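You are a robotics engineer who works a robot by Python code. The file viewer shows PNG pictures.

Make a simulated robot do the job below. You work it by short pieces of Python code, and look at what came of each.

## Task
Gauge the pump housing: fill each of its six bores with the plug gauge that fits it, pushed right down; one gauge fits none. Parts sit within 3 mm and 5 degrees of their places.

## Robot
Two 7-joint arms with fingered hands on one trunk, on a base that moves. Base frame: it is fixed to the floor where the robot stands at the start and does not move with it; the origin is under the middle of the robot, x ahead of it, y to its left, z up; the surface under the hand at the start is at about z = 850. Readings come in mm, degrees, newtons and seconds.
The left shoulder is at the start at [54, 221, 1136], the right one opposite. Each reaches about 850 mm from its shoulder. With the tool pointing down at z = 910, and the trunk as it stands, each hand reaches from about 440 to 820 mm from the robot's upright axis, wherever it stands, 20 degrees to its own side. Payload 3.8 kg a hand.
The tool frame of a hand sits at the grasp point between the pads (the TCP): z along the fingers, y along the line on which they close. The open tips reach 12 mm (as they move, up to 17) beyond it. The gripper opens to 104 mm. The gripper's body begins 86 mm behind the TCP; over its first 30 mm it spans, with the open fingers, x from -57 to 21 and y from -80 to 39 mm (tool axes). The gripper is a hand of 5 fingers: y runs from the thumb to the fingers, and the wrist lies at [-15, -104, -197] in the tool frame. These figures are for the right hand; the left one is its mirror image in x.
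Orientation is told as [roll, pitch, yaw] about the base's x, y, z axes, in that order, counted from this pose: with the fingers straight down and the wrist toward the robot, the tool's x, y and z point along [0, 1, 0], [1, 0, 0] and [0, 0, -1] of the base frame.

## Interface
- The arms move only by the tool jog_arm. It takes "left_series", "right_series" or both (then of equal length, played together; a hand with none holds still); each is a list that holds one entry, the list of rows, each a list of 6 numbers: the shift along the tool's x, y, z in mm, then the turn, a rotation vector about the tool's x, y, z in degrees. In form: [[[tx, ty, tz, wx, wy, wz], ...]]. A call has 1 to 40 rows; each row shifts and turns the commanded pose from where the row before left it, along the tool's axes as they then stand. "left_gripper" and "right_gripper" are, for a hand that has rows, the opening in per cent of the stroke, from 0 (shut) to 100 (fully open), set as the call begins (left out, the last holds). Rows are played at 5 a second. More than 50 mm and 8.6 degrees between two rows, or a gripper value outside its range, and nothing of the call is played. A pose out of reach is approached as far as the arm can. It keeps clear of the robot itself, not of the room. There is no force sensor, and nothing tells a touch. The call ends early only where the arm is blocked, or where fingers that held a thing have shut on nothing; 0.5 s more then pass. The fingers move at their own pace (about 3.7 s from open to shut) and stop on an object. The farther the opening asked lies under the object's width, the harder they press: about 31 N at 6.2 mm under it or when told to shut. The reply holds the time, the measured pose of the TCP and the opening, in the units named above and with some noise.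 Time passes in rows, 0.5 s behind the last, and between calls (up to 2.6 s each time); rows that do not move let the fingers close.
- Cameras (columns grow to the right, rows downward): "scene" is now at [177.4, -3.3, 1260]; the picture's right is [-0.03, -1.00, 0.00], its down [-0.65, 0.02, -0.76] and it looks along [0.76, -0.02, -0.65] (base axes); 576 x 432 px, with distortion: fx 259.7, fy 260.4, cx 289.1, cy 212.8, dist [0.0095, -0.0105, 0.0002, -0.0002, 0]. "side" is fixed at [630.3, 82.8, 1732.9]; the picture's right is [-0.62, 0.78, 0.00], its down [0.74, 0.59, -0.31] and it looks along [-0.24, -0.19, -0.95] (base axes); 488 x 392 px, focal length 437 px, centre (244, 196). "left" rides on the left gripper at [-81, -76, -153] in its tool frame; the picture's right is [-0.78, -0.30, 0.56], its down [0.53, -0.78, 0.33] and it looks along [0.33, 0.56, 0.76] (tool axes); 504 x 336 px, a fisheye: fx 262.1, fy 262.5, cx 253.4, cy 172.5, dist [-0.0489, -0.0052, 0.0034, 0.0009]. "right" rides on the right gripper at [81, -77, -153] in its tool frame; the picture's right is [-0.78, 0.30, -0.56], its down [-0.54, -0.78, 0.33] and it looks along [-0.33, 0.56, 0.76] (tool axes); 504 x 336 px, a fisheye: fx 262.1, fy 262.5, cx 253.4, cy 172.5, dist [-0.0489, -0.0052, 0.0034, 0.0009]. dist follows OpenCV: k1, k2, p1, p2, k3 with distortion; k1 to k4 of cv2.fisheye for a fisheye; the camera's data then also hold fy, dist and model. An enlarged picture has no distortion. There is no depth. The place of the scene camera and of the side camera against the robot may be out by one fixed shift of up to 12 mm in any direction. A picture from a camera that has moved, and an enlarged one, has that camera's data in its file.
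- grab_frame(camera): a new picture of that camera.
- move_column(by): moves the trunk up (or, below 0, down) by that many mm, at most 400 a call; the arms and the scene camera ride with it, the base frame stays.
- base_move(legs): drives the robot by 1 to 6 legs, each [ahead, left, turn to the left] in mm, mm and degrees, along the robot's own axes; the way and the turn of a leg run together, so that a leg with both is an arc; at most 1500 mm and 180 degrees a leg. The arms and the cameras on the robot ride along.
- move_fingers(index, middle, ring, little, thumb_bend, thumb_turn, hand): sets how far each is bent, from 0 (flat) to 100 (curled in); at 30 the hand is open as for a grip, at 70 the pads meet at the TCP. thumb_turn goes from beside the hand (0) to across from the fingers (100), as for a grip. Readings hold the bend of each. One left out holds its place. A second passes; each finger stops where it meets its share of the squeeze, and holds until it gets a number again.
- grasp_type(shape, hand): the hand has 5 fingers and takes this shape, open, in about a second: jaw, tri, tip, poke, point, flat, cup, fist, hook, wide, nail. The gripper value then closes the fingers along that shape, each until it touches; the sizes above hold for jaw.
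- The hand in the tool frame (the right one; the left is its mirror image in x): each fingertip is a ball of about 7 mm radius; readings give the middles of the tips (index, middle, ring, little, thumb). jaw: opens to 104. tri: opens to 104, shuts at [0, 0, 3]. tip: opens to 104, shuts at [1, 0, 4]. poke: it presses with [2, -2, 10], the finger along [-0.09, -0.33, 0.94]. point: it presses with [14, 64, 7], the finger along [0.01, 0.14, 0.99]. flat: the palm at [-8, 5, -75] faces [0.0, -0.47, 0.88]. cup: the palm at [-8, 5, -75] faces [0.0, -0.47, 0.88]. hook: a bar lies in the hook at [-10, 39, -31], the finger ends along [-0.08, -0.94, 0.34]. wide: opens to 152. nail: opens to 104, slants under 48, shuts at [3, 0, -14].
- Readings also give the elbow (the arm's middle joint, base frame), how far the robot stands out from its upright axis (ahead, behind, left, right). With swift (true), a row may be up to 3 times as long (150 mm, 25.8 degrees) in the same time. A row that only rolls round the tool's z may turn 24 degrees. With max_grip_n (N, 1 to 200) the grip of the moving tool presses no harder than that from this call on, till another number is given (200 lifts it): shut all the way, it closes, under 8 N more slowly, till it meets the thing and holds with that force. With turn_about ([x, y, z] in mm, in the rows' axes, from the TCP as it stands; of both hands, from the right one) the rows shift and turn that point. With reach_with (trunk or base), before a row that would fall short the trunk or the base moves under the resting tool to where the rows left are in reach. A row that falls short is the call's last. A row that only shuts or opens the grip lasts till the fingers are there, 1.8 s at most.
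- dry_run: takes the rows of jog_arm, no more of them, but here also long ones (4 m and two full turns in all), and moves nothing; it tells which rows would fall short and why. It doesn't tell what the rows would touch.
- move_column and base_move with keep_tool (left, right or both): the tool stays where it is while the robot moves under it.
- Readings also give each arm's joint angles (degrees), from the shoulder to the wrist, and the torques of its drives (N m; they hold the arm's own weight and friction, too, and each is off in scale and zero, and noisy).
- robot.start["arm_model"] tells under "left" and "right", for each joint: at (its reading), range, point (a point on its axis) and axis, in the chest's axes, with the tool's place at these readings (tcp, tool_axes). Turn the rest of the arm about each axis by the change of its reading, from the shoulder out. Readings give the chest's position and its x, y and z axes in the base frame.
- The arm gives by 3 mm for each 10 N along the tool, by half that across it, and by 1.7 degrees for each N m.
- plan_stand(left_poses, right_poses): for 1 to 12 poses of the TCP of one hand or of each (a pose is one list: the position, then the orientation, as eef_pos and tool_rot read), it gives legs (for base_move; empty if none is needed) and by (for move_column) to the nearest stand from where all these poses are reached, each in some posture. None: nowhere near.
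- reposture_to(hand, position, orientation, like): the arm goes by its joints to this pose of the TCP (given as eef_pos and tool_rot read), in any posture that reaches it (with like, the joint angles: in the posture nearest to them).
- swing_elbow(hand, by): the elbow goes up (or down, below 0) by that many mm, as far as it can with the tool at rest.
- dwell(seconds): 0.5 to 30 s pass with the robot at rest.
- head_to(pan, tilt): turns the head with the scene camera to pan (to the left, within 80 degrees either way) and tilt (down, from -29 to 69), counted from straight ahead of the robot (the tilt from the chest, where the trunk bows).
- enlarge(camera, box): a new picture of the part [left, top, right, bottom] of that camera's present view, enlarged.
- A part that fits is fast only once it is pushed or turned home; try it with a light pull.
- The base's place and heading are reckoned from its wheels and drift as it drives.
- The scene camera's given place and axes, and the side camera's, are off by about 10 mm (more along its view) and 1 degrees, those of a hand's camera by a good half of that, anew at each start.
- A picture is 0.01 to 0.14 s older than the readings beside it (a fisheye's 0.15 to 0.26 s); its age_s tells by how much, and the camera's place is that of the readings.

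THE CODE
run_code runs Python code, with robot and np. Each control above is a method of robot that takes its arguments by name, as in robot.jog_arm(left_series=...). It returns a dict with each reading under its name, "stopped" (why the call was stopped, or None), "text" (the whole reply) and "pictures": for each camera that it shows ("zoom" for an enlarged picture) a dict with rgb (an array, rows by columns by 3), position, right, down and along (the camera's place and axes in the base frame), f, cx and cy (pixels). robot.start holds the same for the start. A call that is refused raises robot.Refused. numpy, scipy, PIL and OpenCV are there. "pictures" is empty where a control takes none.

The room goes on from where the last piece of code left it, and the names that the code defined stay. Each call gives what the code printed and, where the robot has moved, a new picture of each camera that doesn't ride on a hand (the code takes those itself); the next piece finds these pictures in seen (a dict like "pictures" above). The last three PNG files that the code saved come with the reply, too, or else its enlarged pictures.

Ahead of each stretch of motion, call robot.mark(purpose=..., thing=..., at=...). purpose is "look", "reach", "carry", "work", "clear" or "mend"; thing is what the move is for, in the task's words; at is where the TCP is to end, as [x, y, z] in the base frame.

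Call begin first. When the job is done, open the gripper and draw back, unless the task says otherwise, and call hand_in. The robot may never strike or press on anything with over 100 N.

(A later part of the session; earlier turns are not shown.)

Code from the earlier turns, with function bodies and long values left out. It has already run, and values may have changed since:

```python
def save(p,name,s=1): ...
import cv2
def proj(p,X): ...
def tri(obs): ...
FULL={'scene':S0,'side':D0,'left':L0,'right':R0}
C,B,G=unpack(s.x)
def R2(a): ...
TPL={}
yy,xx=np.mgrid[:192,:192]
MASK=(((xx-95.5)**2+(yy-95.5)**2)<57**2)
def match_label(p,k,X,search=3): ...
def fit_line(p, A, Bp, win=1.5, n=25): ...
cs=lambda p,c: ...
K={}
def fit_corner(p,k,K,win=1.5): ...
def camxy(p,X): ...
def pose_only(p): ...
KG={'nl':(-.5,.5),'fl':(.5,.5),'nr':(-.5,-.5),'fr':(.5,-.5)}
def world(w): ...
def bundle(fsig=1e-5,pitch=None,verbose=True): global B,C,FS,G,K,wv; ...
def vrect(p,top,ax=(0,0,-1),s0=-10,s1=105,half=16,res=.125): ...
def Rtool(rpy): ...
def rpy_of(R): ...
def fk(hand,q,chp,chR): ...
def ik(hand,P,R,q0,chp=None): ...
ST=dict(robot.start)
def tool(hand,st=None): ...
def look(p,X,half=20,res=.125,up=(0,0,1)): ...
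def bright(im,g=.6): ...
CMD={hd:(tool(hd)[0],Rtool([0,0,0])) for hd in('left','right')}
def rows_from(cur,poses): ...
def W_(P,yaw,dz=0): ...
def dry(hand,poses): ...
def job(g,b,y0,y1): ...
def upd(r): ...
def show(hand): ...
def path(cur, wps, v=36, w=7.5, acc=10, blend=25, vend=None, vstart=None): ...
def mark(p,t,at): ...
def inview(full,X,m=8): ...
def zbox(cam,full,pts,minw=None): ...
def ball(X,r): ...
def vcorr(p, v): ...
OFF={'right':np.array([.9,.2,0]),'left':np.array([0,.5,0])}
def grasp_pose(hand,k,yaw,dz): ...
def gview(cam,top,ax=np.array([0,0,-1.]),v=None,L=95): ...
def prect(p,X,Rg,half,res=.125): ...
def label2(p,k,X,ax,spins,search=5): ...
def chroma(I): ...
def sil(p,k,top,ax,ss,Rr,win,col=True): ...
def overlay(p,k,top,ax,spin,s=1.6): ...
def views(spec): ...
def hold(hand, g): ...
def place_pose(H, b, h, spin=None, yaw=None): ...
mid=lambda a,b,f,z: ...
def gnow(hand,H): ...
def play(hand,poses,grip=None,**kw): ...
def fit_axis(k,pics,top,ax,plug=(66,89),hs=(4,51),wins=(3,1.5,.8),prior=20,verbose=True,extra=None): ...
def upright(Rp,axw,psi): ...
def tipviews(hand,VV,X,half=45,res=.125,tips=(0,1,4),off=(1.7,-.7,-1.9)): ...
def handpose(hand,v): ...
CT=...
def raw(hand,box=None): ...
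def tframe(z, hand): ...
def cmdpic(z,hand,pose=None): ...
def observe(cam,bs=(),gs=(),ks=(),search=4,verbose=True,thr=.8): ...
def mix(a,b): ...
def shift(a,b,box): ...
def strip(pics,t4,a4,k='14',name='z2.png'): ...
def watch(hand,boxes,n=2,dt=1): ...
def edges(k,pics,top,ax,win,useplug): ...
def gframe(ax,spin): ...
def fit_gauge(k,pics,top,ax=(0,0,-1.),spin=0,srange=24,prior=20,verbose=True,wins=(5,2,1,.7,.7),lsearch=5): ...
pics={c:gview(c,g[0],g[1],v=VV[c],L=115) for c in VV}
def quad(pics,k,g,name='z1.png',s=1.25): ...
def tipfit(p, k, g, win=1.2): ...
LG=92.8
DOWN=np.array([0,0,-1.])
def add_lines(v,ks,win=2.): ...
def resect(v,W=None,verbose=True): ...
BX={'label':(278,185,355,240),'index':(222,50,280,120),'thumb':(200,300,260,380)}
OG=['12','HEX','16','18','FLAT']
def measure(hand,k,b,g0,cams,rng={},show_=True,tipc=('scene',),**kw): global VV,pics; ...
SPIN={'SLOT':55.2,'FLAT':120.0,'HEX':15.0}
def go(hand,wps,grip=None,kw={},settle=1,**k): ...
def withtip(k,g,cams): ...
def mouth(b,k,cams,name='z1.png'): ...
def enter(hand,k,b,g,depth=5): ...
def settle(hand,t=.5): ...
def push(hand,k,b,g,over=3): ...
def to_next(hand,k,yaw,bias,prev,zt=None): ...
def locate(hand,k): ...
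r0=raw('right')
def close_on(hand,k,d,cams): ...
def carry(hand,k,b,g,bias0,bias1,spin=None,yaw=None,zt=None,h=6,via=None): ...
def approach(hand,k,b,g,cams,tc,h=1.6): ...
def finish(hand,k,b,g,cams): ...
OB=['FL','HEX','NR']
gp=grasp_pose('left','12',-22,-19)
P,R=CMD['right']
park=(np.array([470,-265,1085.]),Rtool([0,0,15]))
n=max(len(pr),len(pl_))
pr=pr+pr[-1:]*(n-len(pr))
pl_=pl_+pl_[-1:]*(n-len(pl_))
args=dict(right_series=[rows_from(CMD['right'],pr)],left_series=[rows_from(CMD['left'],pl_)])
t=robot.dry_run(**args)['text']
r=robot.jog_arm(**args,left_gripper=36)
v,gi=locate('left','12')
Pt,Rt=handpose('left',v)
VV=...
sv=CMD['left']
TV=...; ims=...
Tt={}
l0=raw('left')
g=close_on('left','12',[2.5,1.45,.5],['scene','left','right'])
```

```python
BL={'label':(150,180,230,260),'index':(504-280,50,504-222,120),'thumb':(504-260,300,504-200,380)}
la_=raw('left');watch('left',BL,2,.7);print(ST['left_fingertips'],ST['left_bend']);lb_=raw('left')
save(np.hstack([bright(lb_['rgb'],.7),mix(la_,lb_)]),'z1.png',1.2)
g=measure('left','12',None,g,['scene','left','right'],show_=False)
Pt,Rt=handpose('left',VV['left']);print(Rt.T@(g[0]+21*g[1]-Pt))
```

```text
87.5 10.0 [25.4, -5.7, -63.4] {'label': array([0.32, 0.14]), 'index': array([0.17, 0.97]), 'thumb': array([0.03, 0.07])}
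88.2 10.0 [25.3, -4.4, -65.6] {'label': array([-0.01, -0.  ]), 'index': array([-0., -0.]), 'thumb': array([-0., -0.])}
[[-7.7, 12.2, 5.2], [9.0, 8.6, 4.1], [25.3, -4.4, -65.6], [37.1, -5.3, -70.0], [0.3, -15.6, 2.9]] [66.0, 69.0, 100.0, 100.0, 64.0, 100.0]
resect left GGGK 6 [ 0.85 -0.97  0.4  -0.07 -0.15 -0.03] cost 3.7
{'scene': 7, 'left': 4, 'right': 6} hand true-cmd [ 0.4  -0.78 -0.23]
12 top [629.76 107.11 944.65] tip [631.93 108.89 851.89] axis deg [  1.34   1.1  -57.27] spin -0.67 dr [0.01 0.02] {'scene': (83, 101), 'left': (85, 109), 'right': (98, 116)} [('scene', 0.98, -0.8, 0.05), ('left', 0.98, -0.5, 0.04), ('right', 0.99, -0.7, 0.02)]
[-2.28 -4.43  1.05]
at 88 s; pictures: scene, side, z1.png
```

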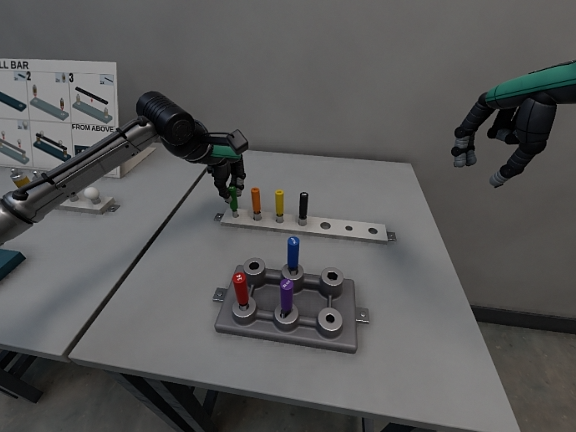

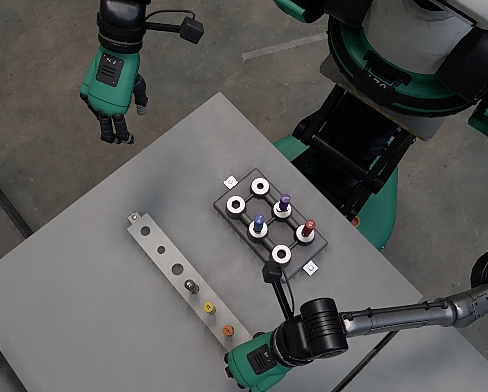

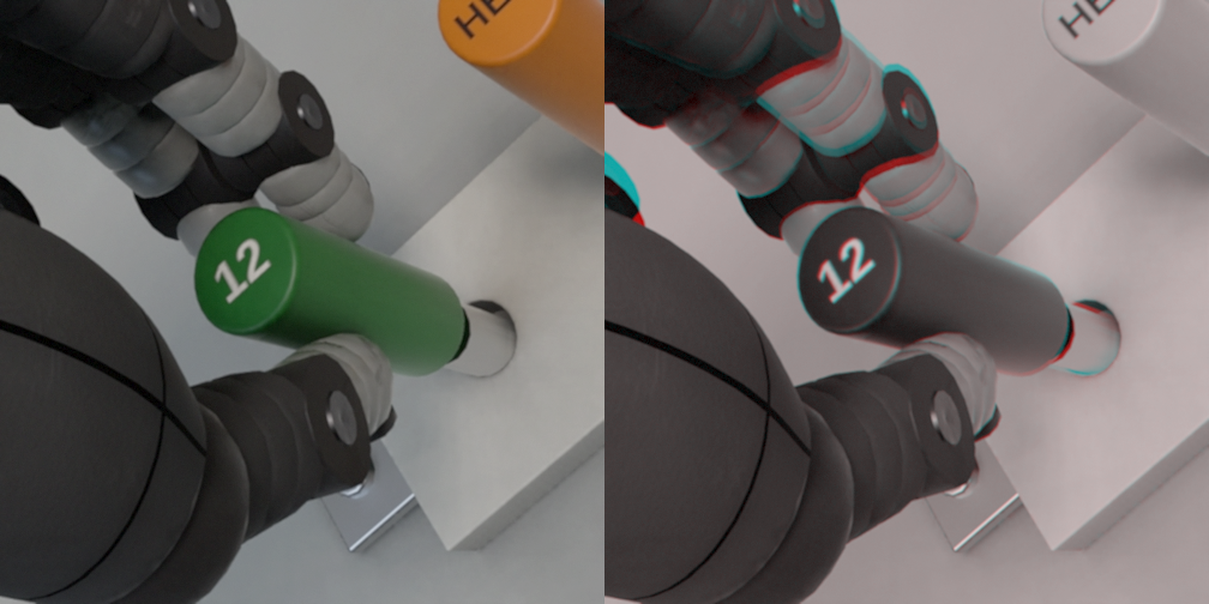

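```python
OFF['left']=np.array([-.4,-2.9,0])
def via12(P,R,hv,zt):
    rr=lambda f:mid((P,R),hv,f,0)[1]
    return [(P+[0,0,42],R),(np.array([565,85,996.]),rr(.25)),(np.array([488,-62,1000.]),rr(.65)),(np.array([425,-86,1000.]),rr(.9)),(np.r_[hv[0][:2]+[3,-1],997],hv[1]),hv]
g=carry('left','12','NR',g,np.array([.4,-.8,-.3]),np.array([.6,-.6,0]),yaw=-45,via=via12,h=7)
lc_=raw('left');print({k:shift(lb_,lc_,b)[0] for k,b in BL.items()})
g=measure('left','12','NR',g,['scene','left','right','side'],tipc=('scene','right','left'),wins=(4,2,1,.7,.7))
```

```text
22 [370.39 -73.36 971.65] [ -1.53   0.83 -45.  ] every row is in reach
left t 92.9 pos [369.2 -75.2 971.2] rot [-1.7, 0.7, -45.0] | cmd [370.39 -73.36 971.65] [ -1.53   0.83 -45.  ] | d [-1.19 -1.84 -0.45] w 8.0 stopped None
left t 93.4 pos [369.5 -75.3 970.7] rot [-1.8, 0.7, -45.0] | cmd [370.39 -73.36 971.65] [ -1.53   0.83 -45.  ] | d [-0.89 -1.94 -0.95] w 8.0 stopped None
[[-8.4, 11.8, 3.4], [8.4, 7.8, 4.6], [25.3, -4.4, -65.6], [37.1, -5.3, -70.0], [0.3, -15.6, 2.9]] [76.6, 24.0, -65.3, 126.5, 55.1, -88.3, 46.6]
{'label': array([0.01, 0.06]), 'index': array([ 0.8 , -0.78]), 'thumb': array([-0.01, -1.07])}
resect left B 0 [ 1.   -1.35  1.03  0.27  0.16 -0.03] cost 1.6
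{'scene': 1, 'left': 1, 'right': 5, 'side': 9} hand true-cmd [-0.06 -2.77 -1.01]
12 top [366.04 -74.49 990.33] tip [364.04 -78.05 897.62] axis deg [ -1.24  -2.2  -57.24] spin -25.86 dr [0.   0.09] {'scene': (69, 92), 'left': (47, 112), 'right': (77, 88), 'side': (4, 19)} [('left', 0.99, -25.9, 0.11), ('right', 0.98, -25.7, 0.09)]
tip - bore [-2.19 -5.61  5.64] {'scene': (array([ 0.04, -0.02]), 30, 33), 'right': (array([0.03, 0.18]), 29, 33), 'left': (array([0.  , 0.58]), 33, 33)}
at 93 s; pictures: scene, side, z1.png
```

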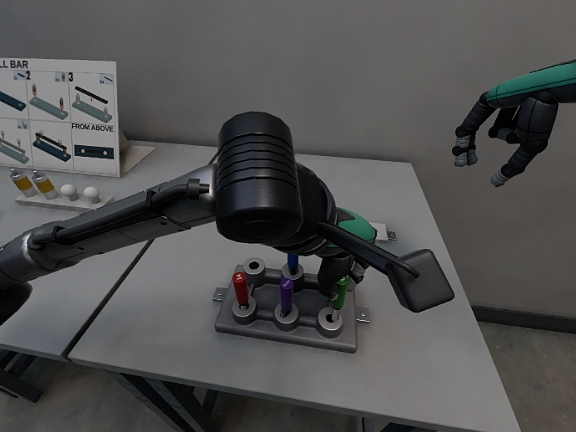

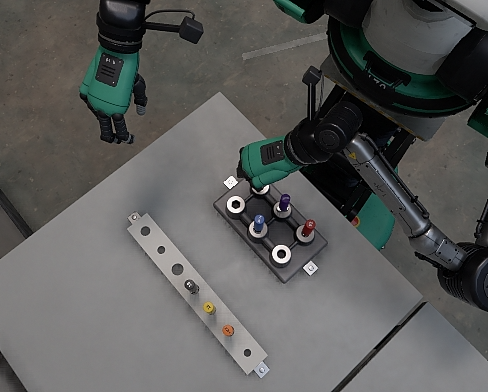

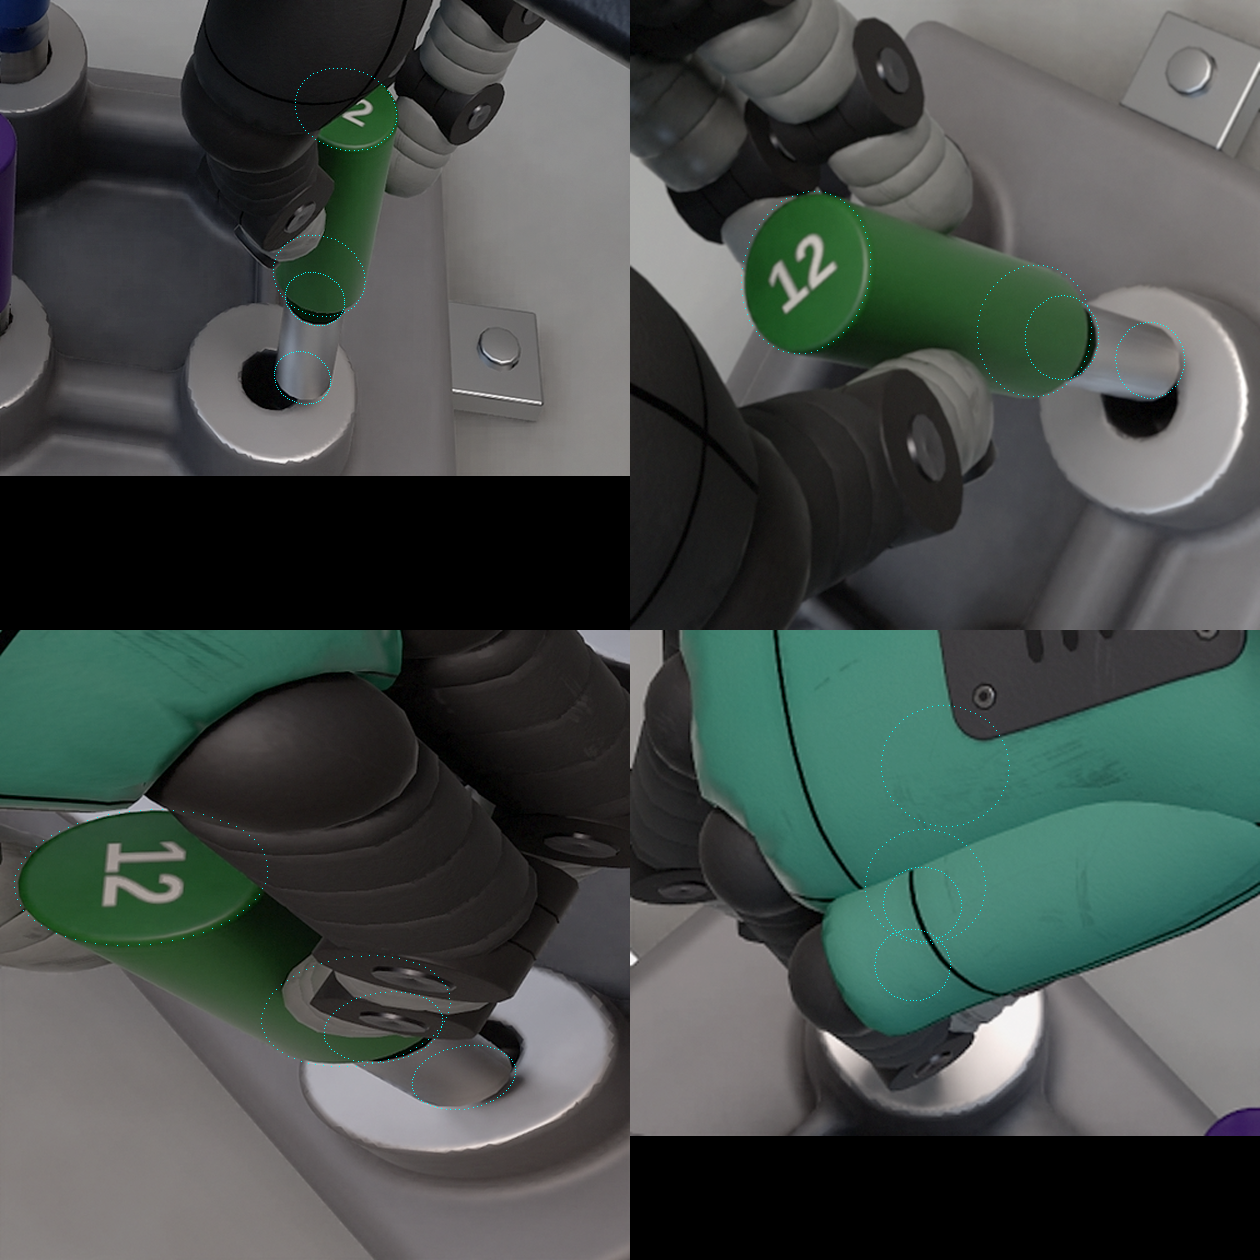

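```python
def measure(hand,k,b,g0,cams,rng={},show_=True,tipc=('scene',),**kw):
    global VV,pics
    VV={c:resect(observe(c,[x for x in OB if x!=b],OG,list(KG) if c!='scene' else['nl','nr'],verbose=False,search=5),verbose=False) for c in dict.fromkeys(list(cams)+[hand])}
    for c in VV:
        if c in CT: resect(add_lines(VV[c],OG),verbose=False)
    print({c:(len(VV[c]['obs']),VV[c]['e'].round(2).tolist()) for c in VV},'hand true-cmd',handpose(hand,VV[hand])[0]-CMD[hand][0])
    pics={c:gview(c,g0[0],g0[1],v=VV[c],L=105) for c in cams}
    for c in rng:
        if c in pics: pics[c]['_rng']=rng[c]
    if b:
        top_=g0[0][2]-B[b][2]
        for c in pics: pics[c].setdefault('_rng',((4,51),(66,min(89,top_-2))))
    kw.setdefault('srange',8);kw.setdefault('wins',(3,2,1,.7,.7))
    g=fit_gauge(k,pics,*g0,**kw)
    if b: print('tip - bore',g[0]+LG*g[1]-B[b],{c:tipfit(pics[c],k,g) for c in tipc})
    if show_: quad(pics,k,g)
    return g
BX['label']=BL['label'];cams=['scene','right']
mark('carry','plug gauge 12',CMD['left'][0]+[1,3,-26])
g,e=approach('left','12','NR',g,cams,cams,h=1.8)
if np.linalg.norm(e[:2])<1.0: g=finish('left','12','NR',g,cams)
```

```text
left t 94.6 pos [370.3 -71.8 967.4] rot [1.1, 1.5, -44.9] | cmd [370.97 -70.62 968.05] [  0.85   1.49 -44.95] | d [-0.67 -1.18 -0.65] w 8.0 stopped None
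left t 95.1 pos [370.5 -71.7 967.9] rot [1.0, 1.5, -44.9] | cmd [370.97 -70.62 968.05] [  0.85   1.49 -44.95] | d [-0.47 -1.08 -0.15] w 8.0 stopped None
{'scene': (1, [0.01, -0.03, 0.01, 0.02, 0.0, 0.0]), 'right': (5, [0.97, 1.17, 1.06, 0.09, 0.31, -0.21]), 'left': (3, [0.17, -1.31, 0.89, 0.18, 0.16, -0.08])} hand true-cmd [ 0.39 -2.15 -0.62]
12 top [366.25 -72.41 986.86] tip [366.36 -71.83 894.06] axis deg [  0.07   0.36 -57.29] spin -25.55 dr [-0.05  0.02] {'scene': (82, 93), 'right': (69, 86)} [('right', 0.96, -25.5, 0.0)]
tip - bore [0.13 0.61 2.08] {'scene': (array([ 0.1 , -0.02]), 33, 33), 'right': (array([0.02, 0.02]), 34, 34)}
error [0.19 0.62 2.08] [  0.11   0.36 -57.29]
left t 96.4 pos [369.7 -72.  959.6] rot [1.0, 1.5, -44.9] | cmd [370.78 -71.23 960.98] [  0.85   1.49 -44.95] | d [-1.08 -0.77 -1.38] w 9.8 stopped None
in-hand change (array([-0.56, -0.1 ]), np.float32(1.2800479)) [9.61, -1.16, 8.01, 1.77, -0.51, 0.45, -0.1]
{'scene': (1, [0.01, -0.03, 0.01, 0.02, 0.0, 0.0]), 'right': (5, [0.96, 1.25, 1.03, 0.1, 0.32, -0.2]), 'left': (3, [-0.06, -1.49, 0.85, 0.17, 0.16, -0.05])} hand true-cmd [ 0.57 -2.19 -0.39]
12 top [366.73 -73.08 980.82] tip [366.26 -72.15 888.03] axis deg [ -0.29   0.58 -57.29] spin -25.84 dr [-0.07 -0.  ] {'scene': (69, 87), 'right': (63, 81)} [('right', 0.88, -25.8, 0.01)]
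tip - bore [ 0.03  0.3  -3.96] {}
left t 98.2 pos [368.6 -72.3 944. ] rot [0.9, 1.3, -44.9] | cmd [370.51 -70.94 942.03] [  0.85   1.49 -44.95] | d [-1.91 -1.36  1.97] w 10.3 stopped None
left t 98.7 pos [368.6 -72.3 944. ] rot [0.9, 1.3, -44.9] | cmd [370.51 -70.94 942.03] [  0.85   1.49 -44.95] | d [-1.91 -1.36  1.97] w 10.3 stopped None
in-hand change (array([-0.5 ,  0.19]), np.float32(0.38530806))
torque change [-1.09 -0.11 -2.36 -0.03  0.36 -0.33 -0.04] [[-8.6, 11.4, 3.8], [9.2, 8.2, 3.5], [25.3, -4.4, -65.6], [37.1, -5.3, -70.0], [0.3, -15.6, 2.9]]
no features scene
{'scene': (0, [0.0, 0.0, 0.0, 0.0, 0.0, 0.0]), 'right': (5, [0.77, 1.3, 0.83, 0.1, 0.33, -0.22]), 'left': (1, [-0.41, -1.28, 0.55, 0.19, -0.03, 0.07])} hand true-cmd [ 1.16 -1.69  0.36]
12 top [366.35 -72.63 964.38] tip [365.89 -72.02 871.58] axis deg [ -0.28   0.37 -57.29] spin -25.84 dr [-0.04  0.06] {'scene': (45, 57), 'right': (45, 55)} []
tip - bore [ -0.33   0.42 -20.4 ] {}
at 99 s; pictures: scene, side, z2.png, z3.png
```

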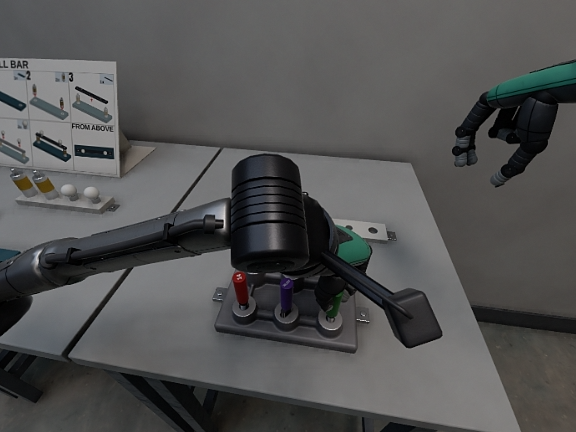

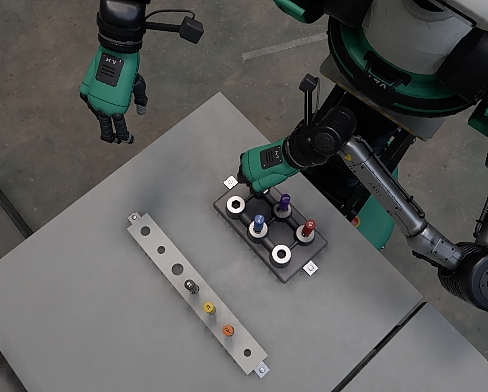

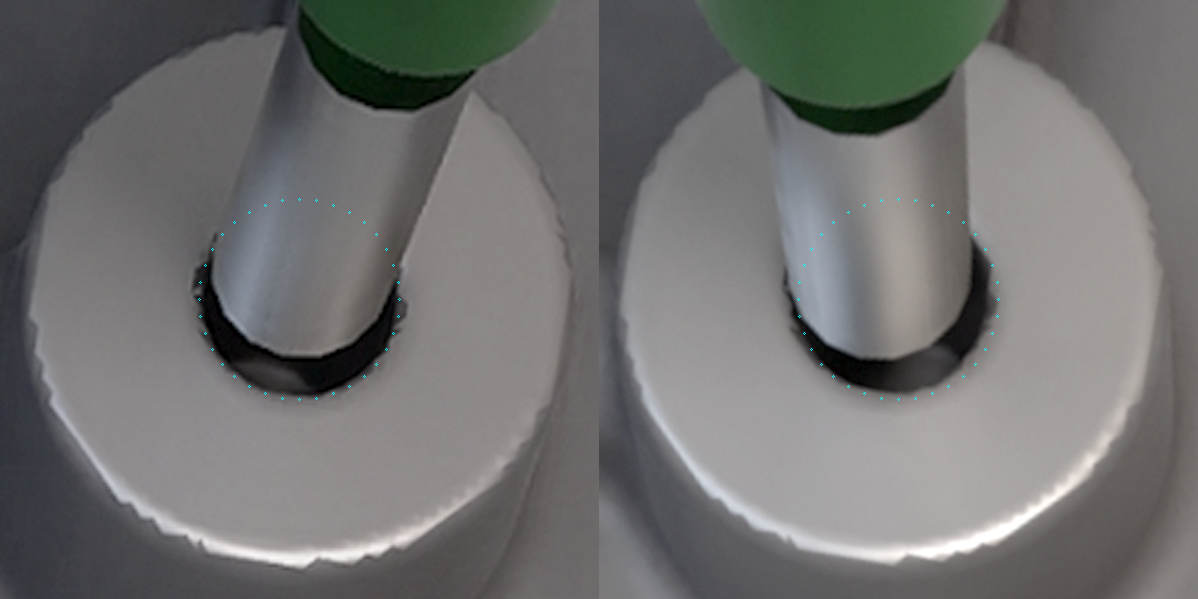

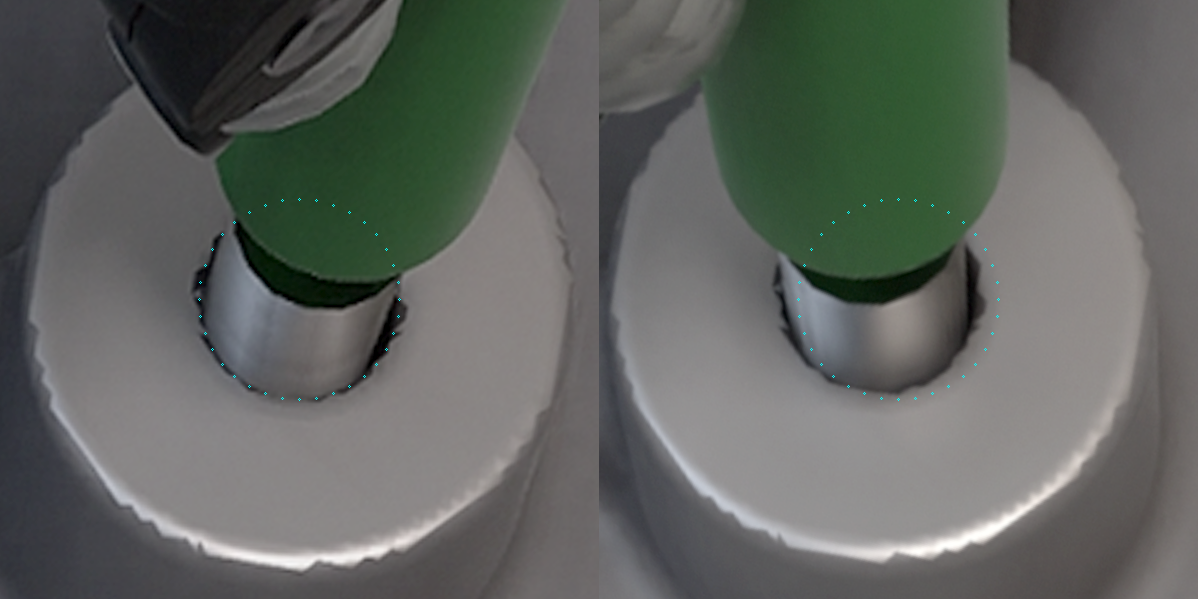

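```python
OB=['FL','HEX'];SPIN['HEX']=-45.
to_next('left','HEX',-14,np.array([.3,-.7,-.4]),'12',zt=1022)
v,gi=locate('left','HEX');l0=raw('left');save(bright(l0['rgb'],.7),'z1.png',1.5)
```

```text
18 every row is in reach
left t 100.4 pos [369.9 -72.5 940.2] rot [1.0, 1.6, -44.9] | cmd [370.51 -70.94 942.03] [  0.85   1.49 -44.95] | d [-0.61 -1.56 -1.83] w 32.6 stopped None
left t 104.5 pos [625.1  55.5 924.6] rot [0.0, 0.2, -14.0] | cmd [626.97  57.08 925.85] [  0.   0. -14.] | d [-1.87 -1.58 -1.25] w 32.6 stopped None
left t 105.0 pos [624.9  55.7 924.6] rot [0.0, 0.2, -14.0] | cmd [626.97  57.08 925.85] [  0.   0. -14.] | d [-2.07 -1.38 -1.25] w 32.6 stopped None
[77.0, 27.3, -62.4, 87.2, 46.6, -75.8, 38.0] [[-8.7, 23.4, 3.7], [8.9, 23.4, 3.5], [24.3, -6.3, -54.5], [35.9, -8.1, -61.9], [0.3, -25.2, 3.8]]
resect left GGGK 6 [ 0.15 -0.5   1.12 -0.18  0.17  0.14] cost 2.8
true-cmd [ 0.28 -0.15 -1.13] [  0.     0.28 -14.06] gauge in tool [ -0.93  -2.85 -19.71] ['HEX', '16', '18', 'fr']
at 105 s; pictures: scene, side, z1.png
```

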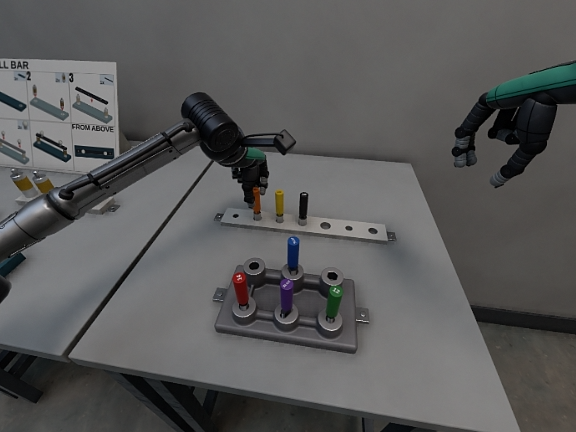

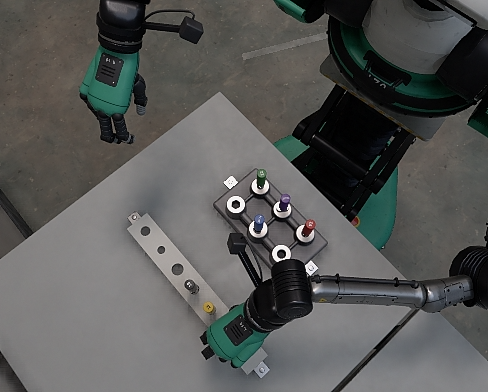

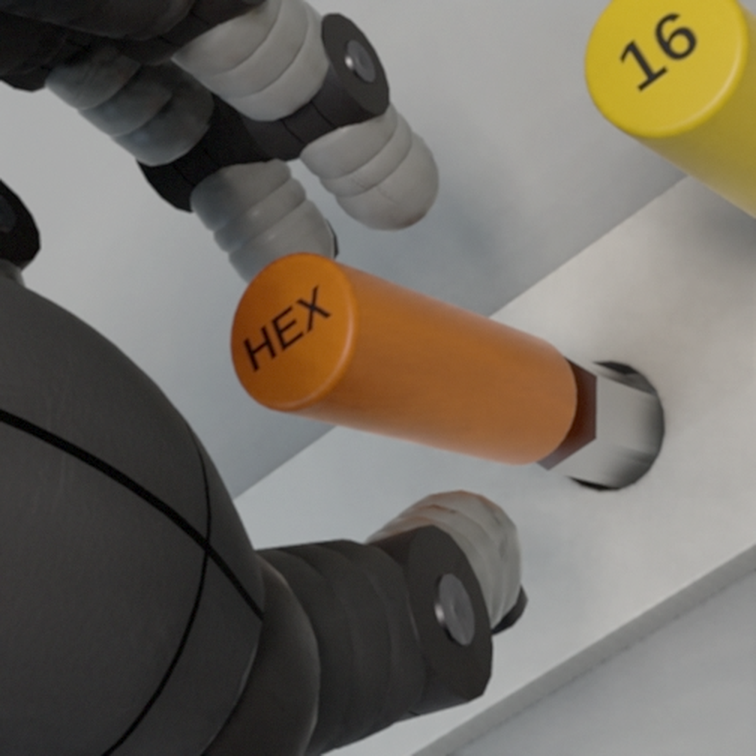

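```python
def close_on(hand,k,d,cams):
    Pc,Rc=CMD[hand];gp=(Pc+Rc@d,Rc);mark('reach','plug gauge '+k,gp[0]);t=ST['clock']
    play(hand,[gp],grip=0,max_grip_n=6);settle(hand,max(.5,round(2.8-(ST['clock']-t),1)));print(ST[hand+'_fingertips'],ST[hand+'_bend'])
    OG.remove(k);g=measure(hand,k,None,(G[k],DOWN,0),cams,srange=12)
    Pt,Rt=handpose(hand,VV[hand]);print('gauge in tool',Rt.T@(g[0]+21*g[1]-Pt));return g
g=close_on('left','HEX',[-.5,0,0],['scene','left','right'])
```

```text
left t 106.7 pos [627.2  55.1 925.8] rot [0.0, 0.1, -14.0] | cmd [626.85  56.6  925.85] [  0.   0. -14.] | d [ 0.35 -1.5  -0.05] w 9.0 stopped None
left t 107.8 pos [627.2  55.2 925.6] rot [0.0, 0.2, -14.0] | cmd [626.85  56.6  925.85] [  0.   0. -14.] | d [ 0.35 -1.4  -0.25] w 9.9 stopped None
[[-9.6, 11.0, 4.1], [8.9, 10.4, 3.8], [25.3, -4.8, -64.1], [36.2, -6.5, -68.7], [-0.1, -14.8, 3.4]] [67.0, 67.0, 100.0, 100.0, 65.0, 100.0]
{'scene': (5, [-0.09, -0.25, -0.16, -0.02, 0.02, 0.0]), 'left': (4, [-0.1, -1.19, 0.82, -0.13, 0.16, 0.13]), 'right': (4, [0.86, 1.22, 1.06, 0.1, 0.33, -0.21])} hand true-cmd [ 0.78 -0.63 -0.49]
HEX top [623.92  56.72 944.45] tip [623.54  57.23 851.65] axis deg [ -0.23   0.32 -57.29] spin 0.00 dr [-0.04  0.  ] {'scene': (53, 56), 'left': (58, 68), 'right': (63, 73)} []
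gauge in tool [-0.09 -3.88  1.92]
at 108 s; pictures: scene, side, z1.png
```

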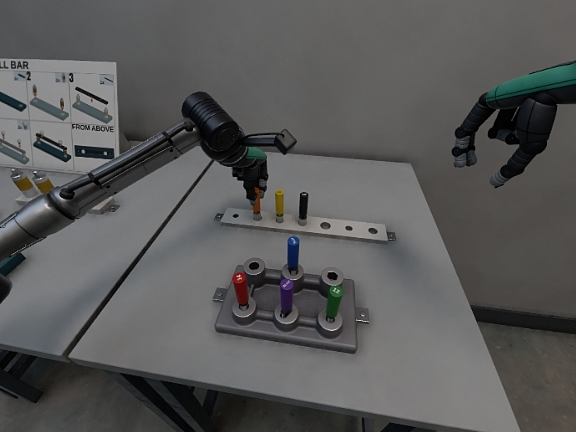

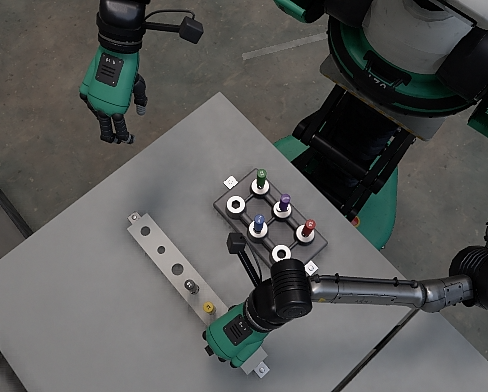

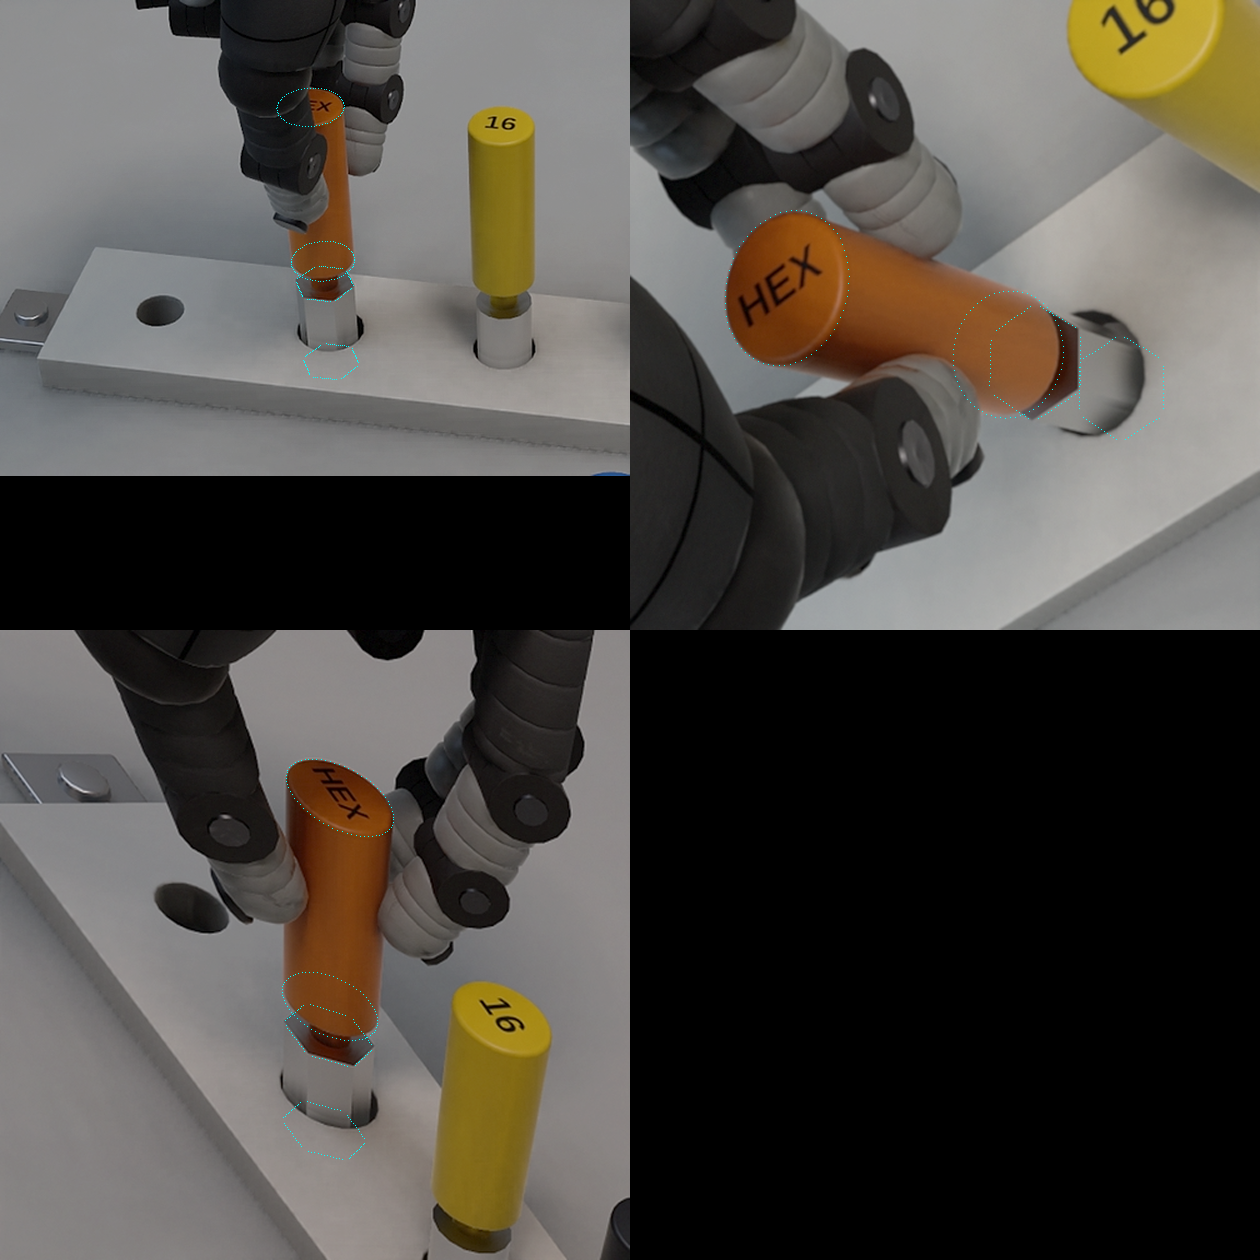

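```python
def label2(p,k,X,ax,spins,search=5):
    hp=lambda a:cv2.GaussianBlur(a,(0,0),1.3)-cv2.GaussianBlur(a,(0,0),5)
    t=hp(TPL[k].astype(np.float32).mean(-1))[36:-36,36:-36];mk=(MASK&(np.abs((yy-95.5)-.167*(xx-95.5))<32))[36:-36,36:-36].astype(np.float32);out=[]
    for sp in spins:
        Rg=gframe(ax,sp);im=hp(prect(p,X,Rg,7.5+search).astype(np.float32).mean(-1))
        m=cv2.matchTemplate(im,t,cv2.TM_CCOEFF_NORMED,mask=mk); m[~np.isfinite(m)]=0;m[m>1]=0
        i,j=np.unravel_index(m[1:-1,1:-1].argmax(),(m.shape[0]-2,)*2);i+=1;j+=1
        di=(m[i-1,j]-m[i+1,j])/(2*(m[i-1,j]-2*m[i,j]+m[i+1,j])-1e-9);dj=(m[i,j-1]-m[i,j+1])/(2*(m[i,j-1]-2*m[i,j]+m[i,j+1])-1e-9);c=(m.shape[0]-1)/2
        out.append((float(m[i,j]),sp,X-(i+di-c)*.125*Rg[:,0]-(j+dj-c)*.125*Rg[:,1]))
    b=int(np.argmax([o[0] for o in out]));sc,sp,Y=out[b]
    if 0<b<len(out)-1: a_,c_=out[b-1][0],out[b+1][0];sp=sp+(spins[1]-spins[0])*(a_-c_)/(2*(a_-2*sc+c_))
    return sc,sp,Y
g=fit_gauge('HEX',pics,*g,srange=8,wins=(2,2,1,.7,.7))
lb_=raw('left')
g=carry('left','HEX','HEX',g,np.array([.7,-.6,-.5]),np.array([.3,-2.2,-.5]),spin=SPIN['HEX'],zt=15,h=6.5)
lc_=raw('left');print({k:shift(lb_,lc_,b)[0] for k,b in BL.items()})
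g=measure('left','HEX','HEX',g,['scene','right'],tipc=('scene','right'),wins=(4,2,1,.7,.7))
```

```text
HEX top [623.87  56.78 944.87] tip [623.6   57.14 852.07] axis deg [ -0.17   0.22 -57.3 ] spin 0.58 dr [-0.02  0.  ] {'scene': (54, 56), 'left': (55, 68), 'right': (61, 72)} [('left', 0.98, 0.6, 0.13), ('right', 0.96, 0.6, 0.08)]
17 [433.04 -84.46 987.36] [ -0.18  -0.22 -59.58] every row is in reach
left t 111.7 pos [431.8 -86.3 986.1] rot [-0.1, -0.1, -59.6] | cmd [433.04 -84.46 987.36] [ -0.18  -0.22 -59.58] | d [-1.24 -1.84 -1.26] w 10.9 stopped None
left t 112.2 pos [432.  -86.1 986.1] rot [-0.2, -0.1, -59.4] | cmd [433.04 -84.46 987.36] [ -0.18  -0.22 -59.58] | d [-1.04 -1.64 -1.26] w 10.8 stopped None
[[-9.6, 11.0, 4.1], [9.0, 11.8, 3.5], [25.2, -3.9, -65.0], [36.9, -5.0, -69.6], [-0.4, -13.7, 3.5]] [78.8, 21.8, -61.9, 111.3, 65.0, -80.4, 21.0]
{'label': array([-0.15, -0.8 ]), 'index': array([-0.1 , -0.44]), 'thumb': array([-0.21, -0.14])}
{'scene': (4, [-0.05, -0.21, -0.14, -0.01, 0.02, -0.01]), 'right': (3, [1.24, 0.71, 1.3, 0.04, 0.27, -0.24]), 'left': (1, [0.28, -1.14, 0.5, 0.17, 0.1, 0.1])} hand true-cmd [-0.22 -1.85 -0.2 ]
HEX top [ 430.94  -85.35 1006.52] tip [430.84 -84.48 913.73] axis deg [ -0.06   0.54 -57.29] spin -44.66 dr [-0.33  0.  ] {'scene': (35, 64), 'right': (68, 71)} [('scene', 0.95, -44.9, 0.05), ('right', 0.95, -44.3, 0.51)]
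tip - bore [-0.5  -1.09  6.66] {'scene': (array([0.59, 1.  ]), 24, 24), 'right': (array([0.96, 0.95]), 35, 36)}
at 112 s; pictures: scene, side, z1.png
```

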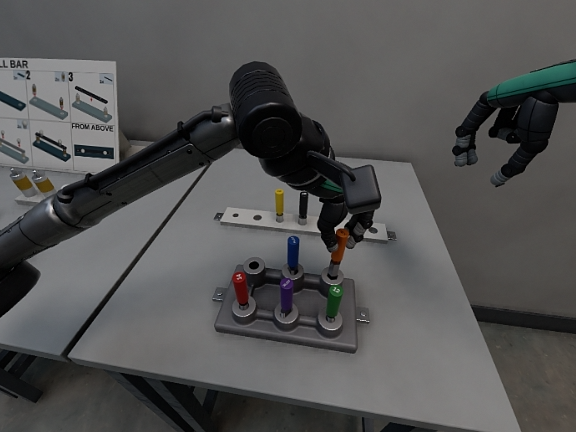

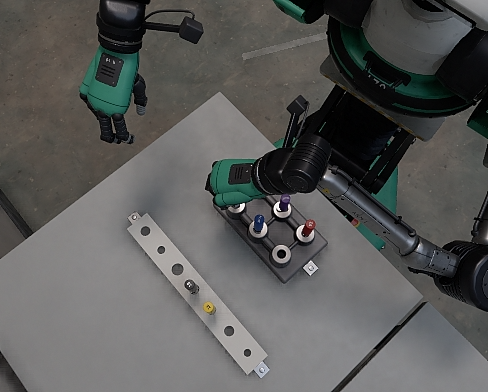

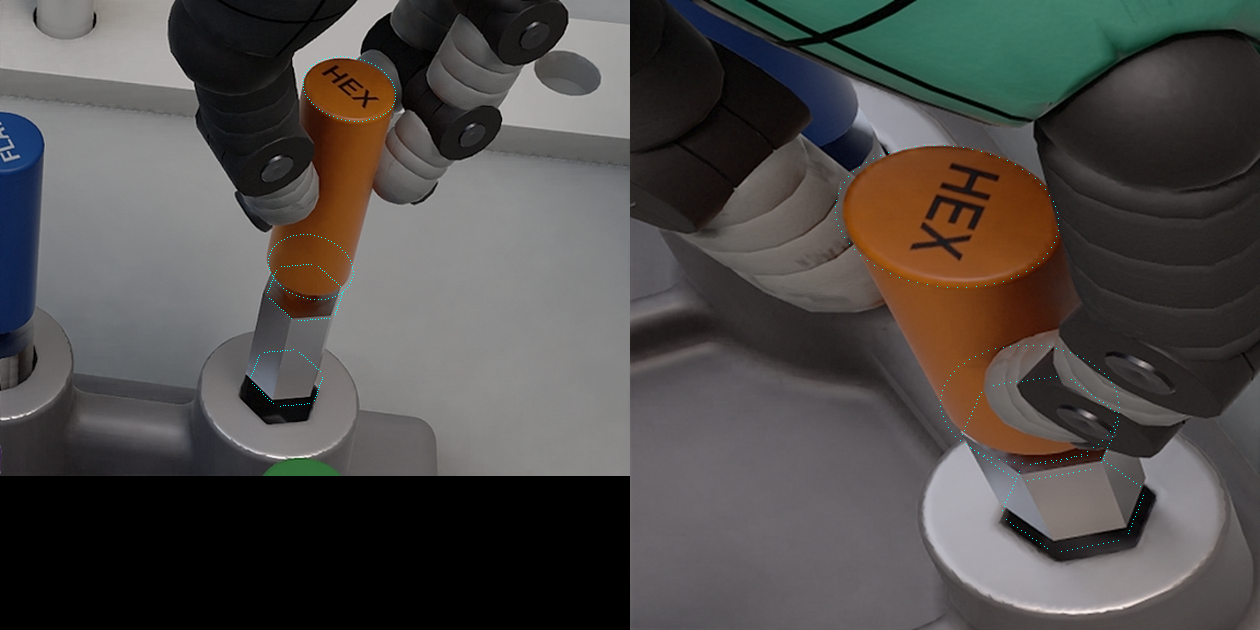

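```python
cams=['scene','right']
g,e=approach('left','HEX','HEX',g,cams,cams,h=1.8)
if np.linalg.norm(e[:2])<1.0 and abs(g[2]+45)<1.2: g=finish('left','HEX','HEX',g,cams)
```

```text
left t 113.3 pos [432.9 -83.8 982.3] rot [-1.3, -1.0, -59.9] | cmd [433.29 -82.9  982.48] [ -1.12  -0.99 -59.92] | d [-0.39 -0.9  -0.18] w 11.2 stopped None
left t 113.8 pos [432.9 -83.9 982.1] rot [-1.3, -1.0, -59.9] | cmd [433.29 -82.9  982.48] [ -1.12  -0.99 -59.92] | d [-0.39 -1.   -0.38] w 11.2 stopped None
no features left
no features left
{'scene': (3, [-0.06, -0.21, -0.14, -0.01, 0.01, -0.03]), 'right': (3, [1.21, 0.82, 1.33, 0.06, 0.28, -0.23]), 'left': (0, [0.0, 0.0, 0.0, 0.0, 0.0, 0.0])} hand true-cmd [ 0.  0. -0.]
HEX top [ 431.45  -83.32 1000.76] tip [431.08 -84.4  907.97] axis deg [ -0.23  -0.66 -57.29] spin -46.79 dr [0.11 0.  ] {'scene': (56, 66), 'right': (45, 47)} [('scene', 0.96, -47.2, 0.06), ('right', 0.95, -46.3, 0.36)]
tip - bore [-0.26 -1.01  0.9 ] {'scene': (array([-0.13,  0.05]), 26, 36), 'right': (array([0.19, 0.25]), 35, 36)}
error [-0.23 -0.85  0.9 ] [ -0.21  -0.57 -57.29]
at 114 s; pictures: scene, side, z2.png
```

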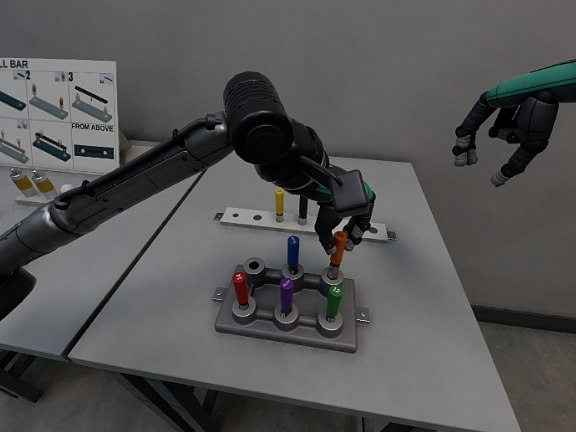

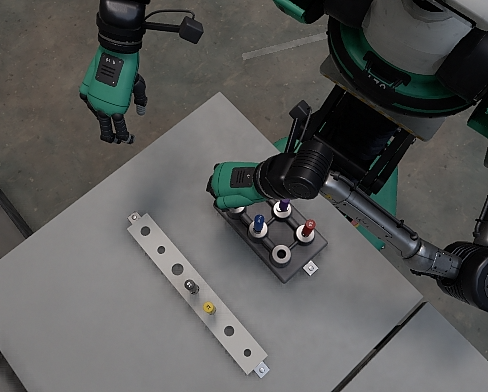

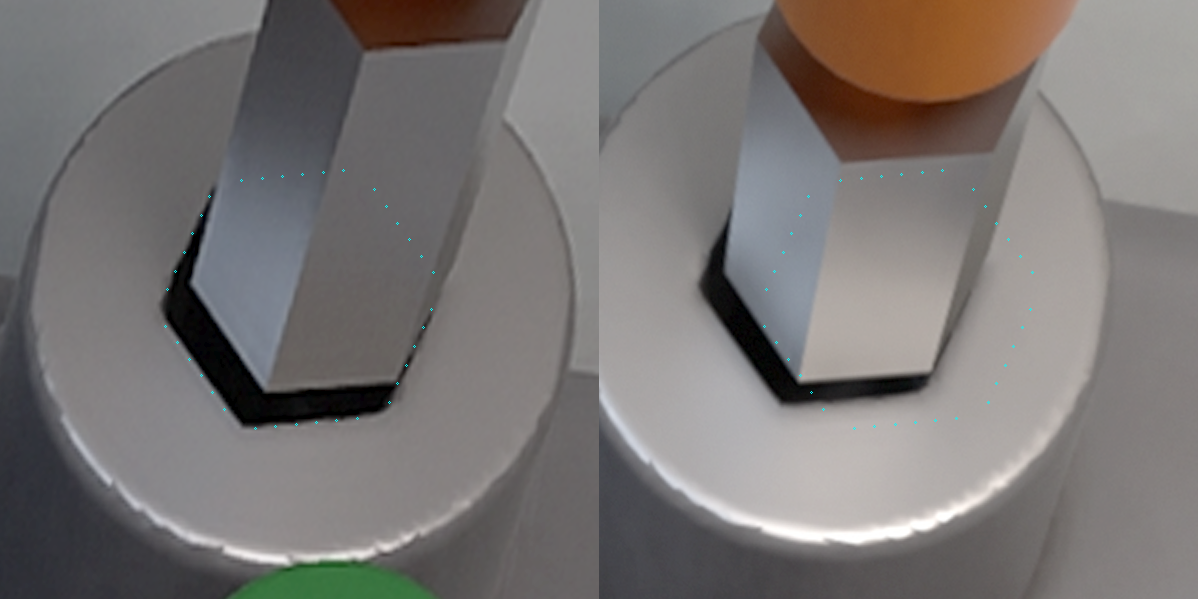

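```python
def enter(hand,k,b,g,depth=5):
    e=g[0]+LG*g[1]-B[b];H=hold(hand,g);sp=SPIN.get(k,g[2]);h0=min(e[2],1.4)
    mark('work','plug gauge '+k,place_pose(H,b,-20.4,spin=sp)[0])
    ra=raw(hand);play(hand,[place_pose(H,b,z,spin=sp) for z in(h0,h0-.5,-1,-3,-depth,-depth)]);rb=raw(hand)
    print('in-hand change',shift(ra,rb,BX['label']),ST[hand+'_joint torques'])
    return gnow(hand,H)
g=finish('left','HEX','HEX',g,cams)
```

```text
left t 115.2 pos [432.8 -83.8 975.2] rot [-0.5, -0.5, -58.3] | cmd [433.23 -82.73 976.59] [ -0.66  -0.61 -58.13] | d [-0.43 -1.07 -1.39] w 11.2 stopped None
in-hand change (array([-0.09,  0.11]), np.float32(0.05994623)) [10.8, -0.71, 8.87, 2.44, -0.21, 0.67, -0.09]
no features left
no features left
{'scene': (2, [-0.07, -0.15, 0.14, -0.01, 0.01, -0.03]), 'right': (3, [1.21, 0.75, 1.28, 0.05, 0.27, -0.23]), 'left': (0, [0.0, 0.0, 0.0, 0.0, 0.0, 0.0])} hand true-cmd [0. 0. 0.]
HEX top [431.77 -82.81 994.91] tip [431.3  -83.64 902.12] axis deg [ -0.29  -0.51 -57.29] spin -44.85 dr [-0.11  0.  ] {'scene': (39, 63), 'right': (61, 71)} [('scene', 0.97, -45.0, 0.07), ('right', 0.96, -44.6, 0.31)]
tip - bore [-0.04 -0.25 -4.95] {}
left t 116.9 pos [432.4 -83.6 960.2] rot [-0.4, -0.6, -58.3] | cmd [433.   -82.99 958.64] [ -0.66  -0.61 -58.13] | d [-0.6  -0.61  1.56] w 11.1 stopped None
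left t 117.4 pos [432.5 -83.5 960.3] rot [-0.4, -0.6, -58.3] | cmd [433.   -82.99 958.64] [ -0.66  -0.61 -58.13] | d [-0.5  -0.51  1.66] w 11.1 stopped None
in-hand change (array([-0.21, -0.27]), np.float32(-0.43274334))
torque change [-1.37 -0.23 -2.36 -0.62  0.21 -0.35 -0.02] [[-9.6, 11.0, 4.1], [8.6, 11.6, 4.1], [25.3, -4.3, -65.5], [36.9, -5.0, -69.6], [-0.1, -15.7, 3.1]]
no features left
no features left
{'scene': (2, [-0.05, -0.12, 0.1, -0.0, 0.0, -0.03]), 'right': (3, [0.94, 0.84, 0.99, 0.05, 0.3, -0.25]), 'left': (0, [0.0, 0.0, 0.0, 0.0, 0.0, 0.0])} hand true-cmd [ 0.  0. -0.]
HEX top [431.12 -83.49 979.53] tip [430.92 -83.67 886.73] axis deg [ -0.12  -0.11 -57.3 ] spin -43.30 dr [-0.05  0.  ] {'scene': (41, 61), 'right': (63, 76)} [('scene', 0.97, -43.4, 0.08), ('right', 0.97, -43.2, 0.25)]
tip - bore [ -0.42  -0.28 -20.33] {}
at 117 s; pictures: scene, side, z3.png
```

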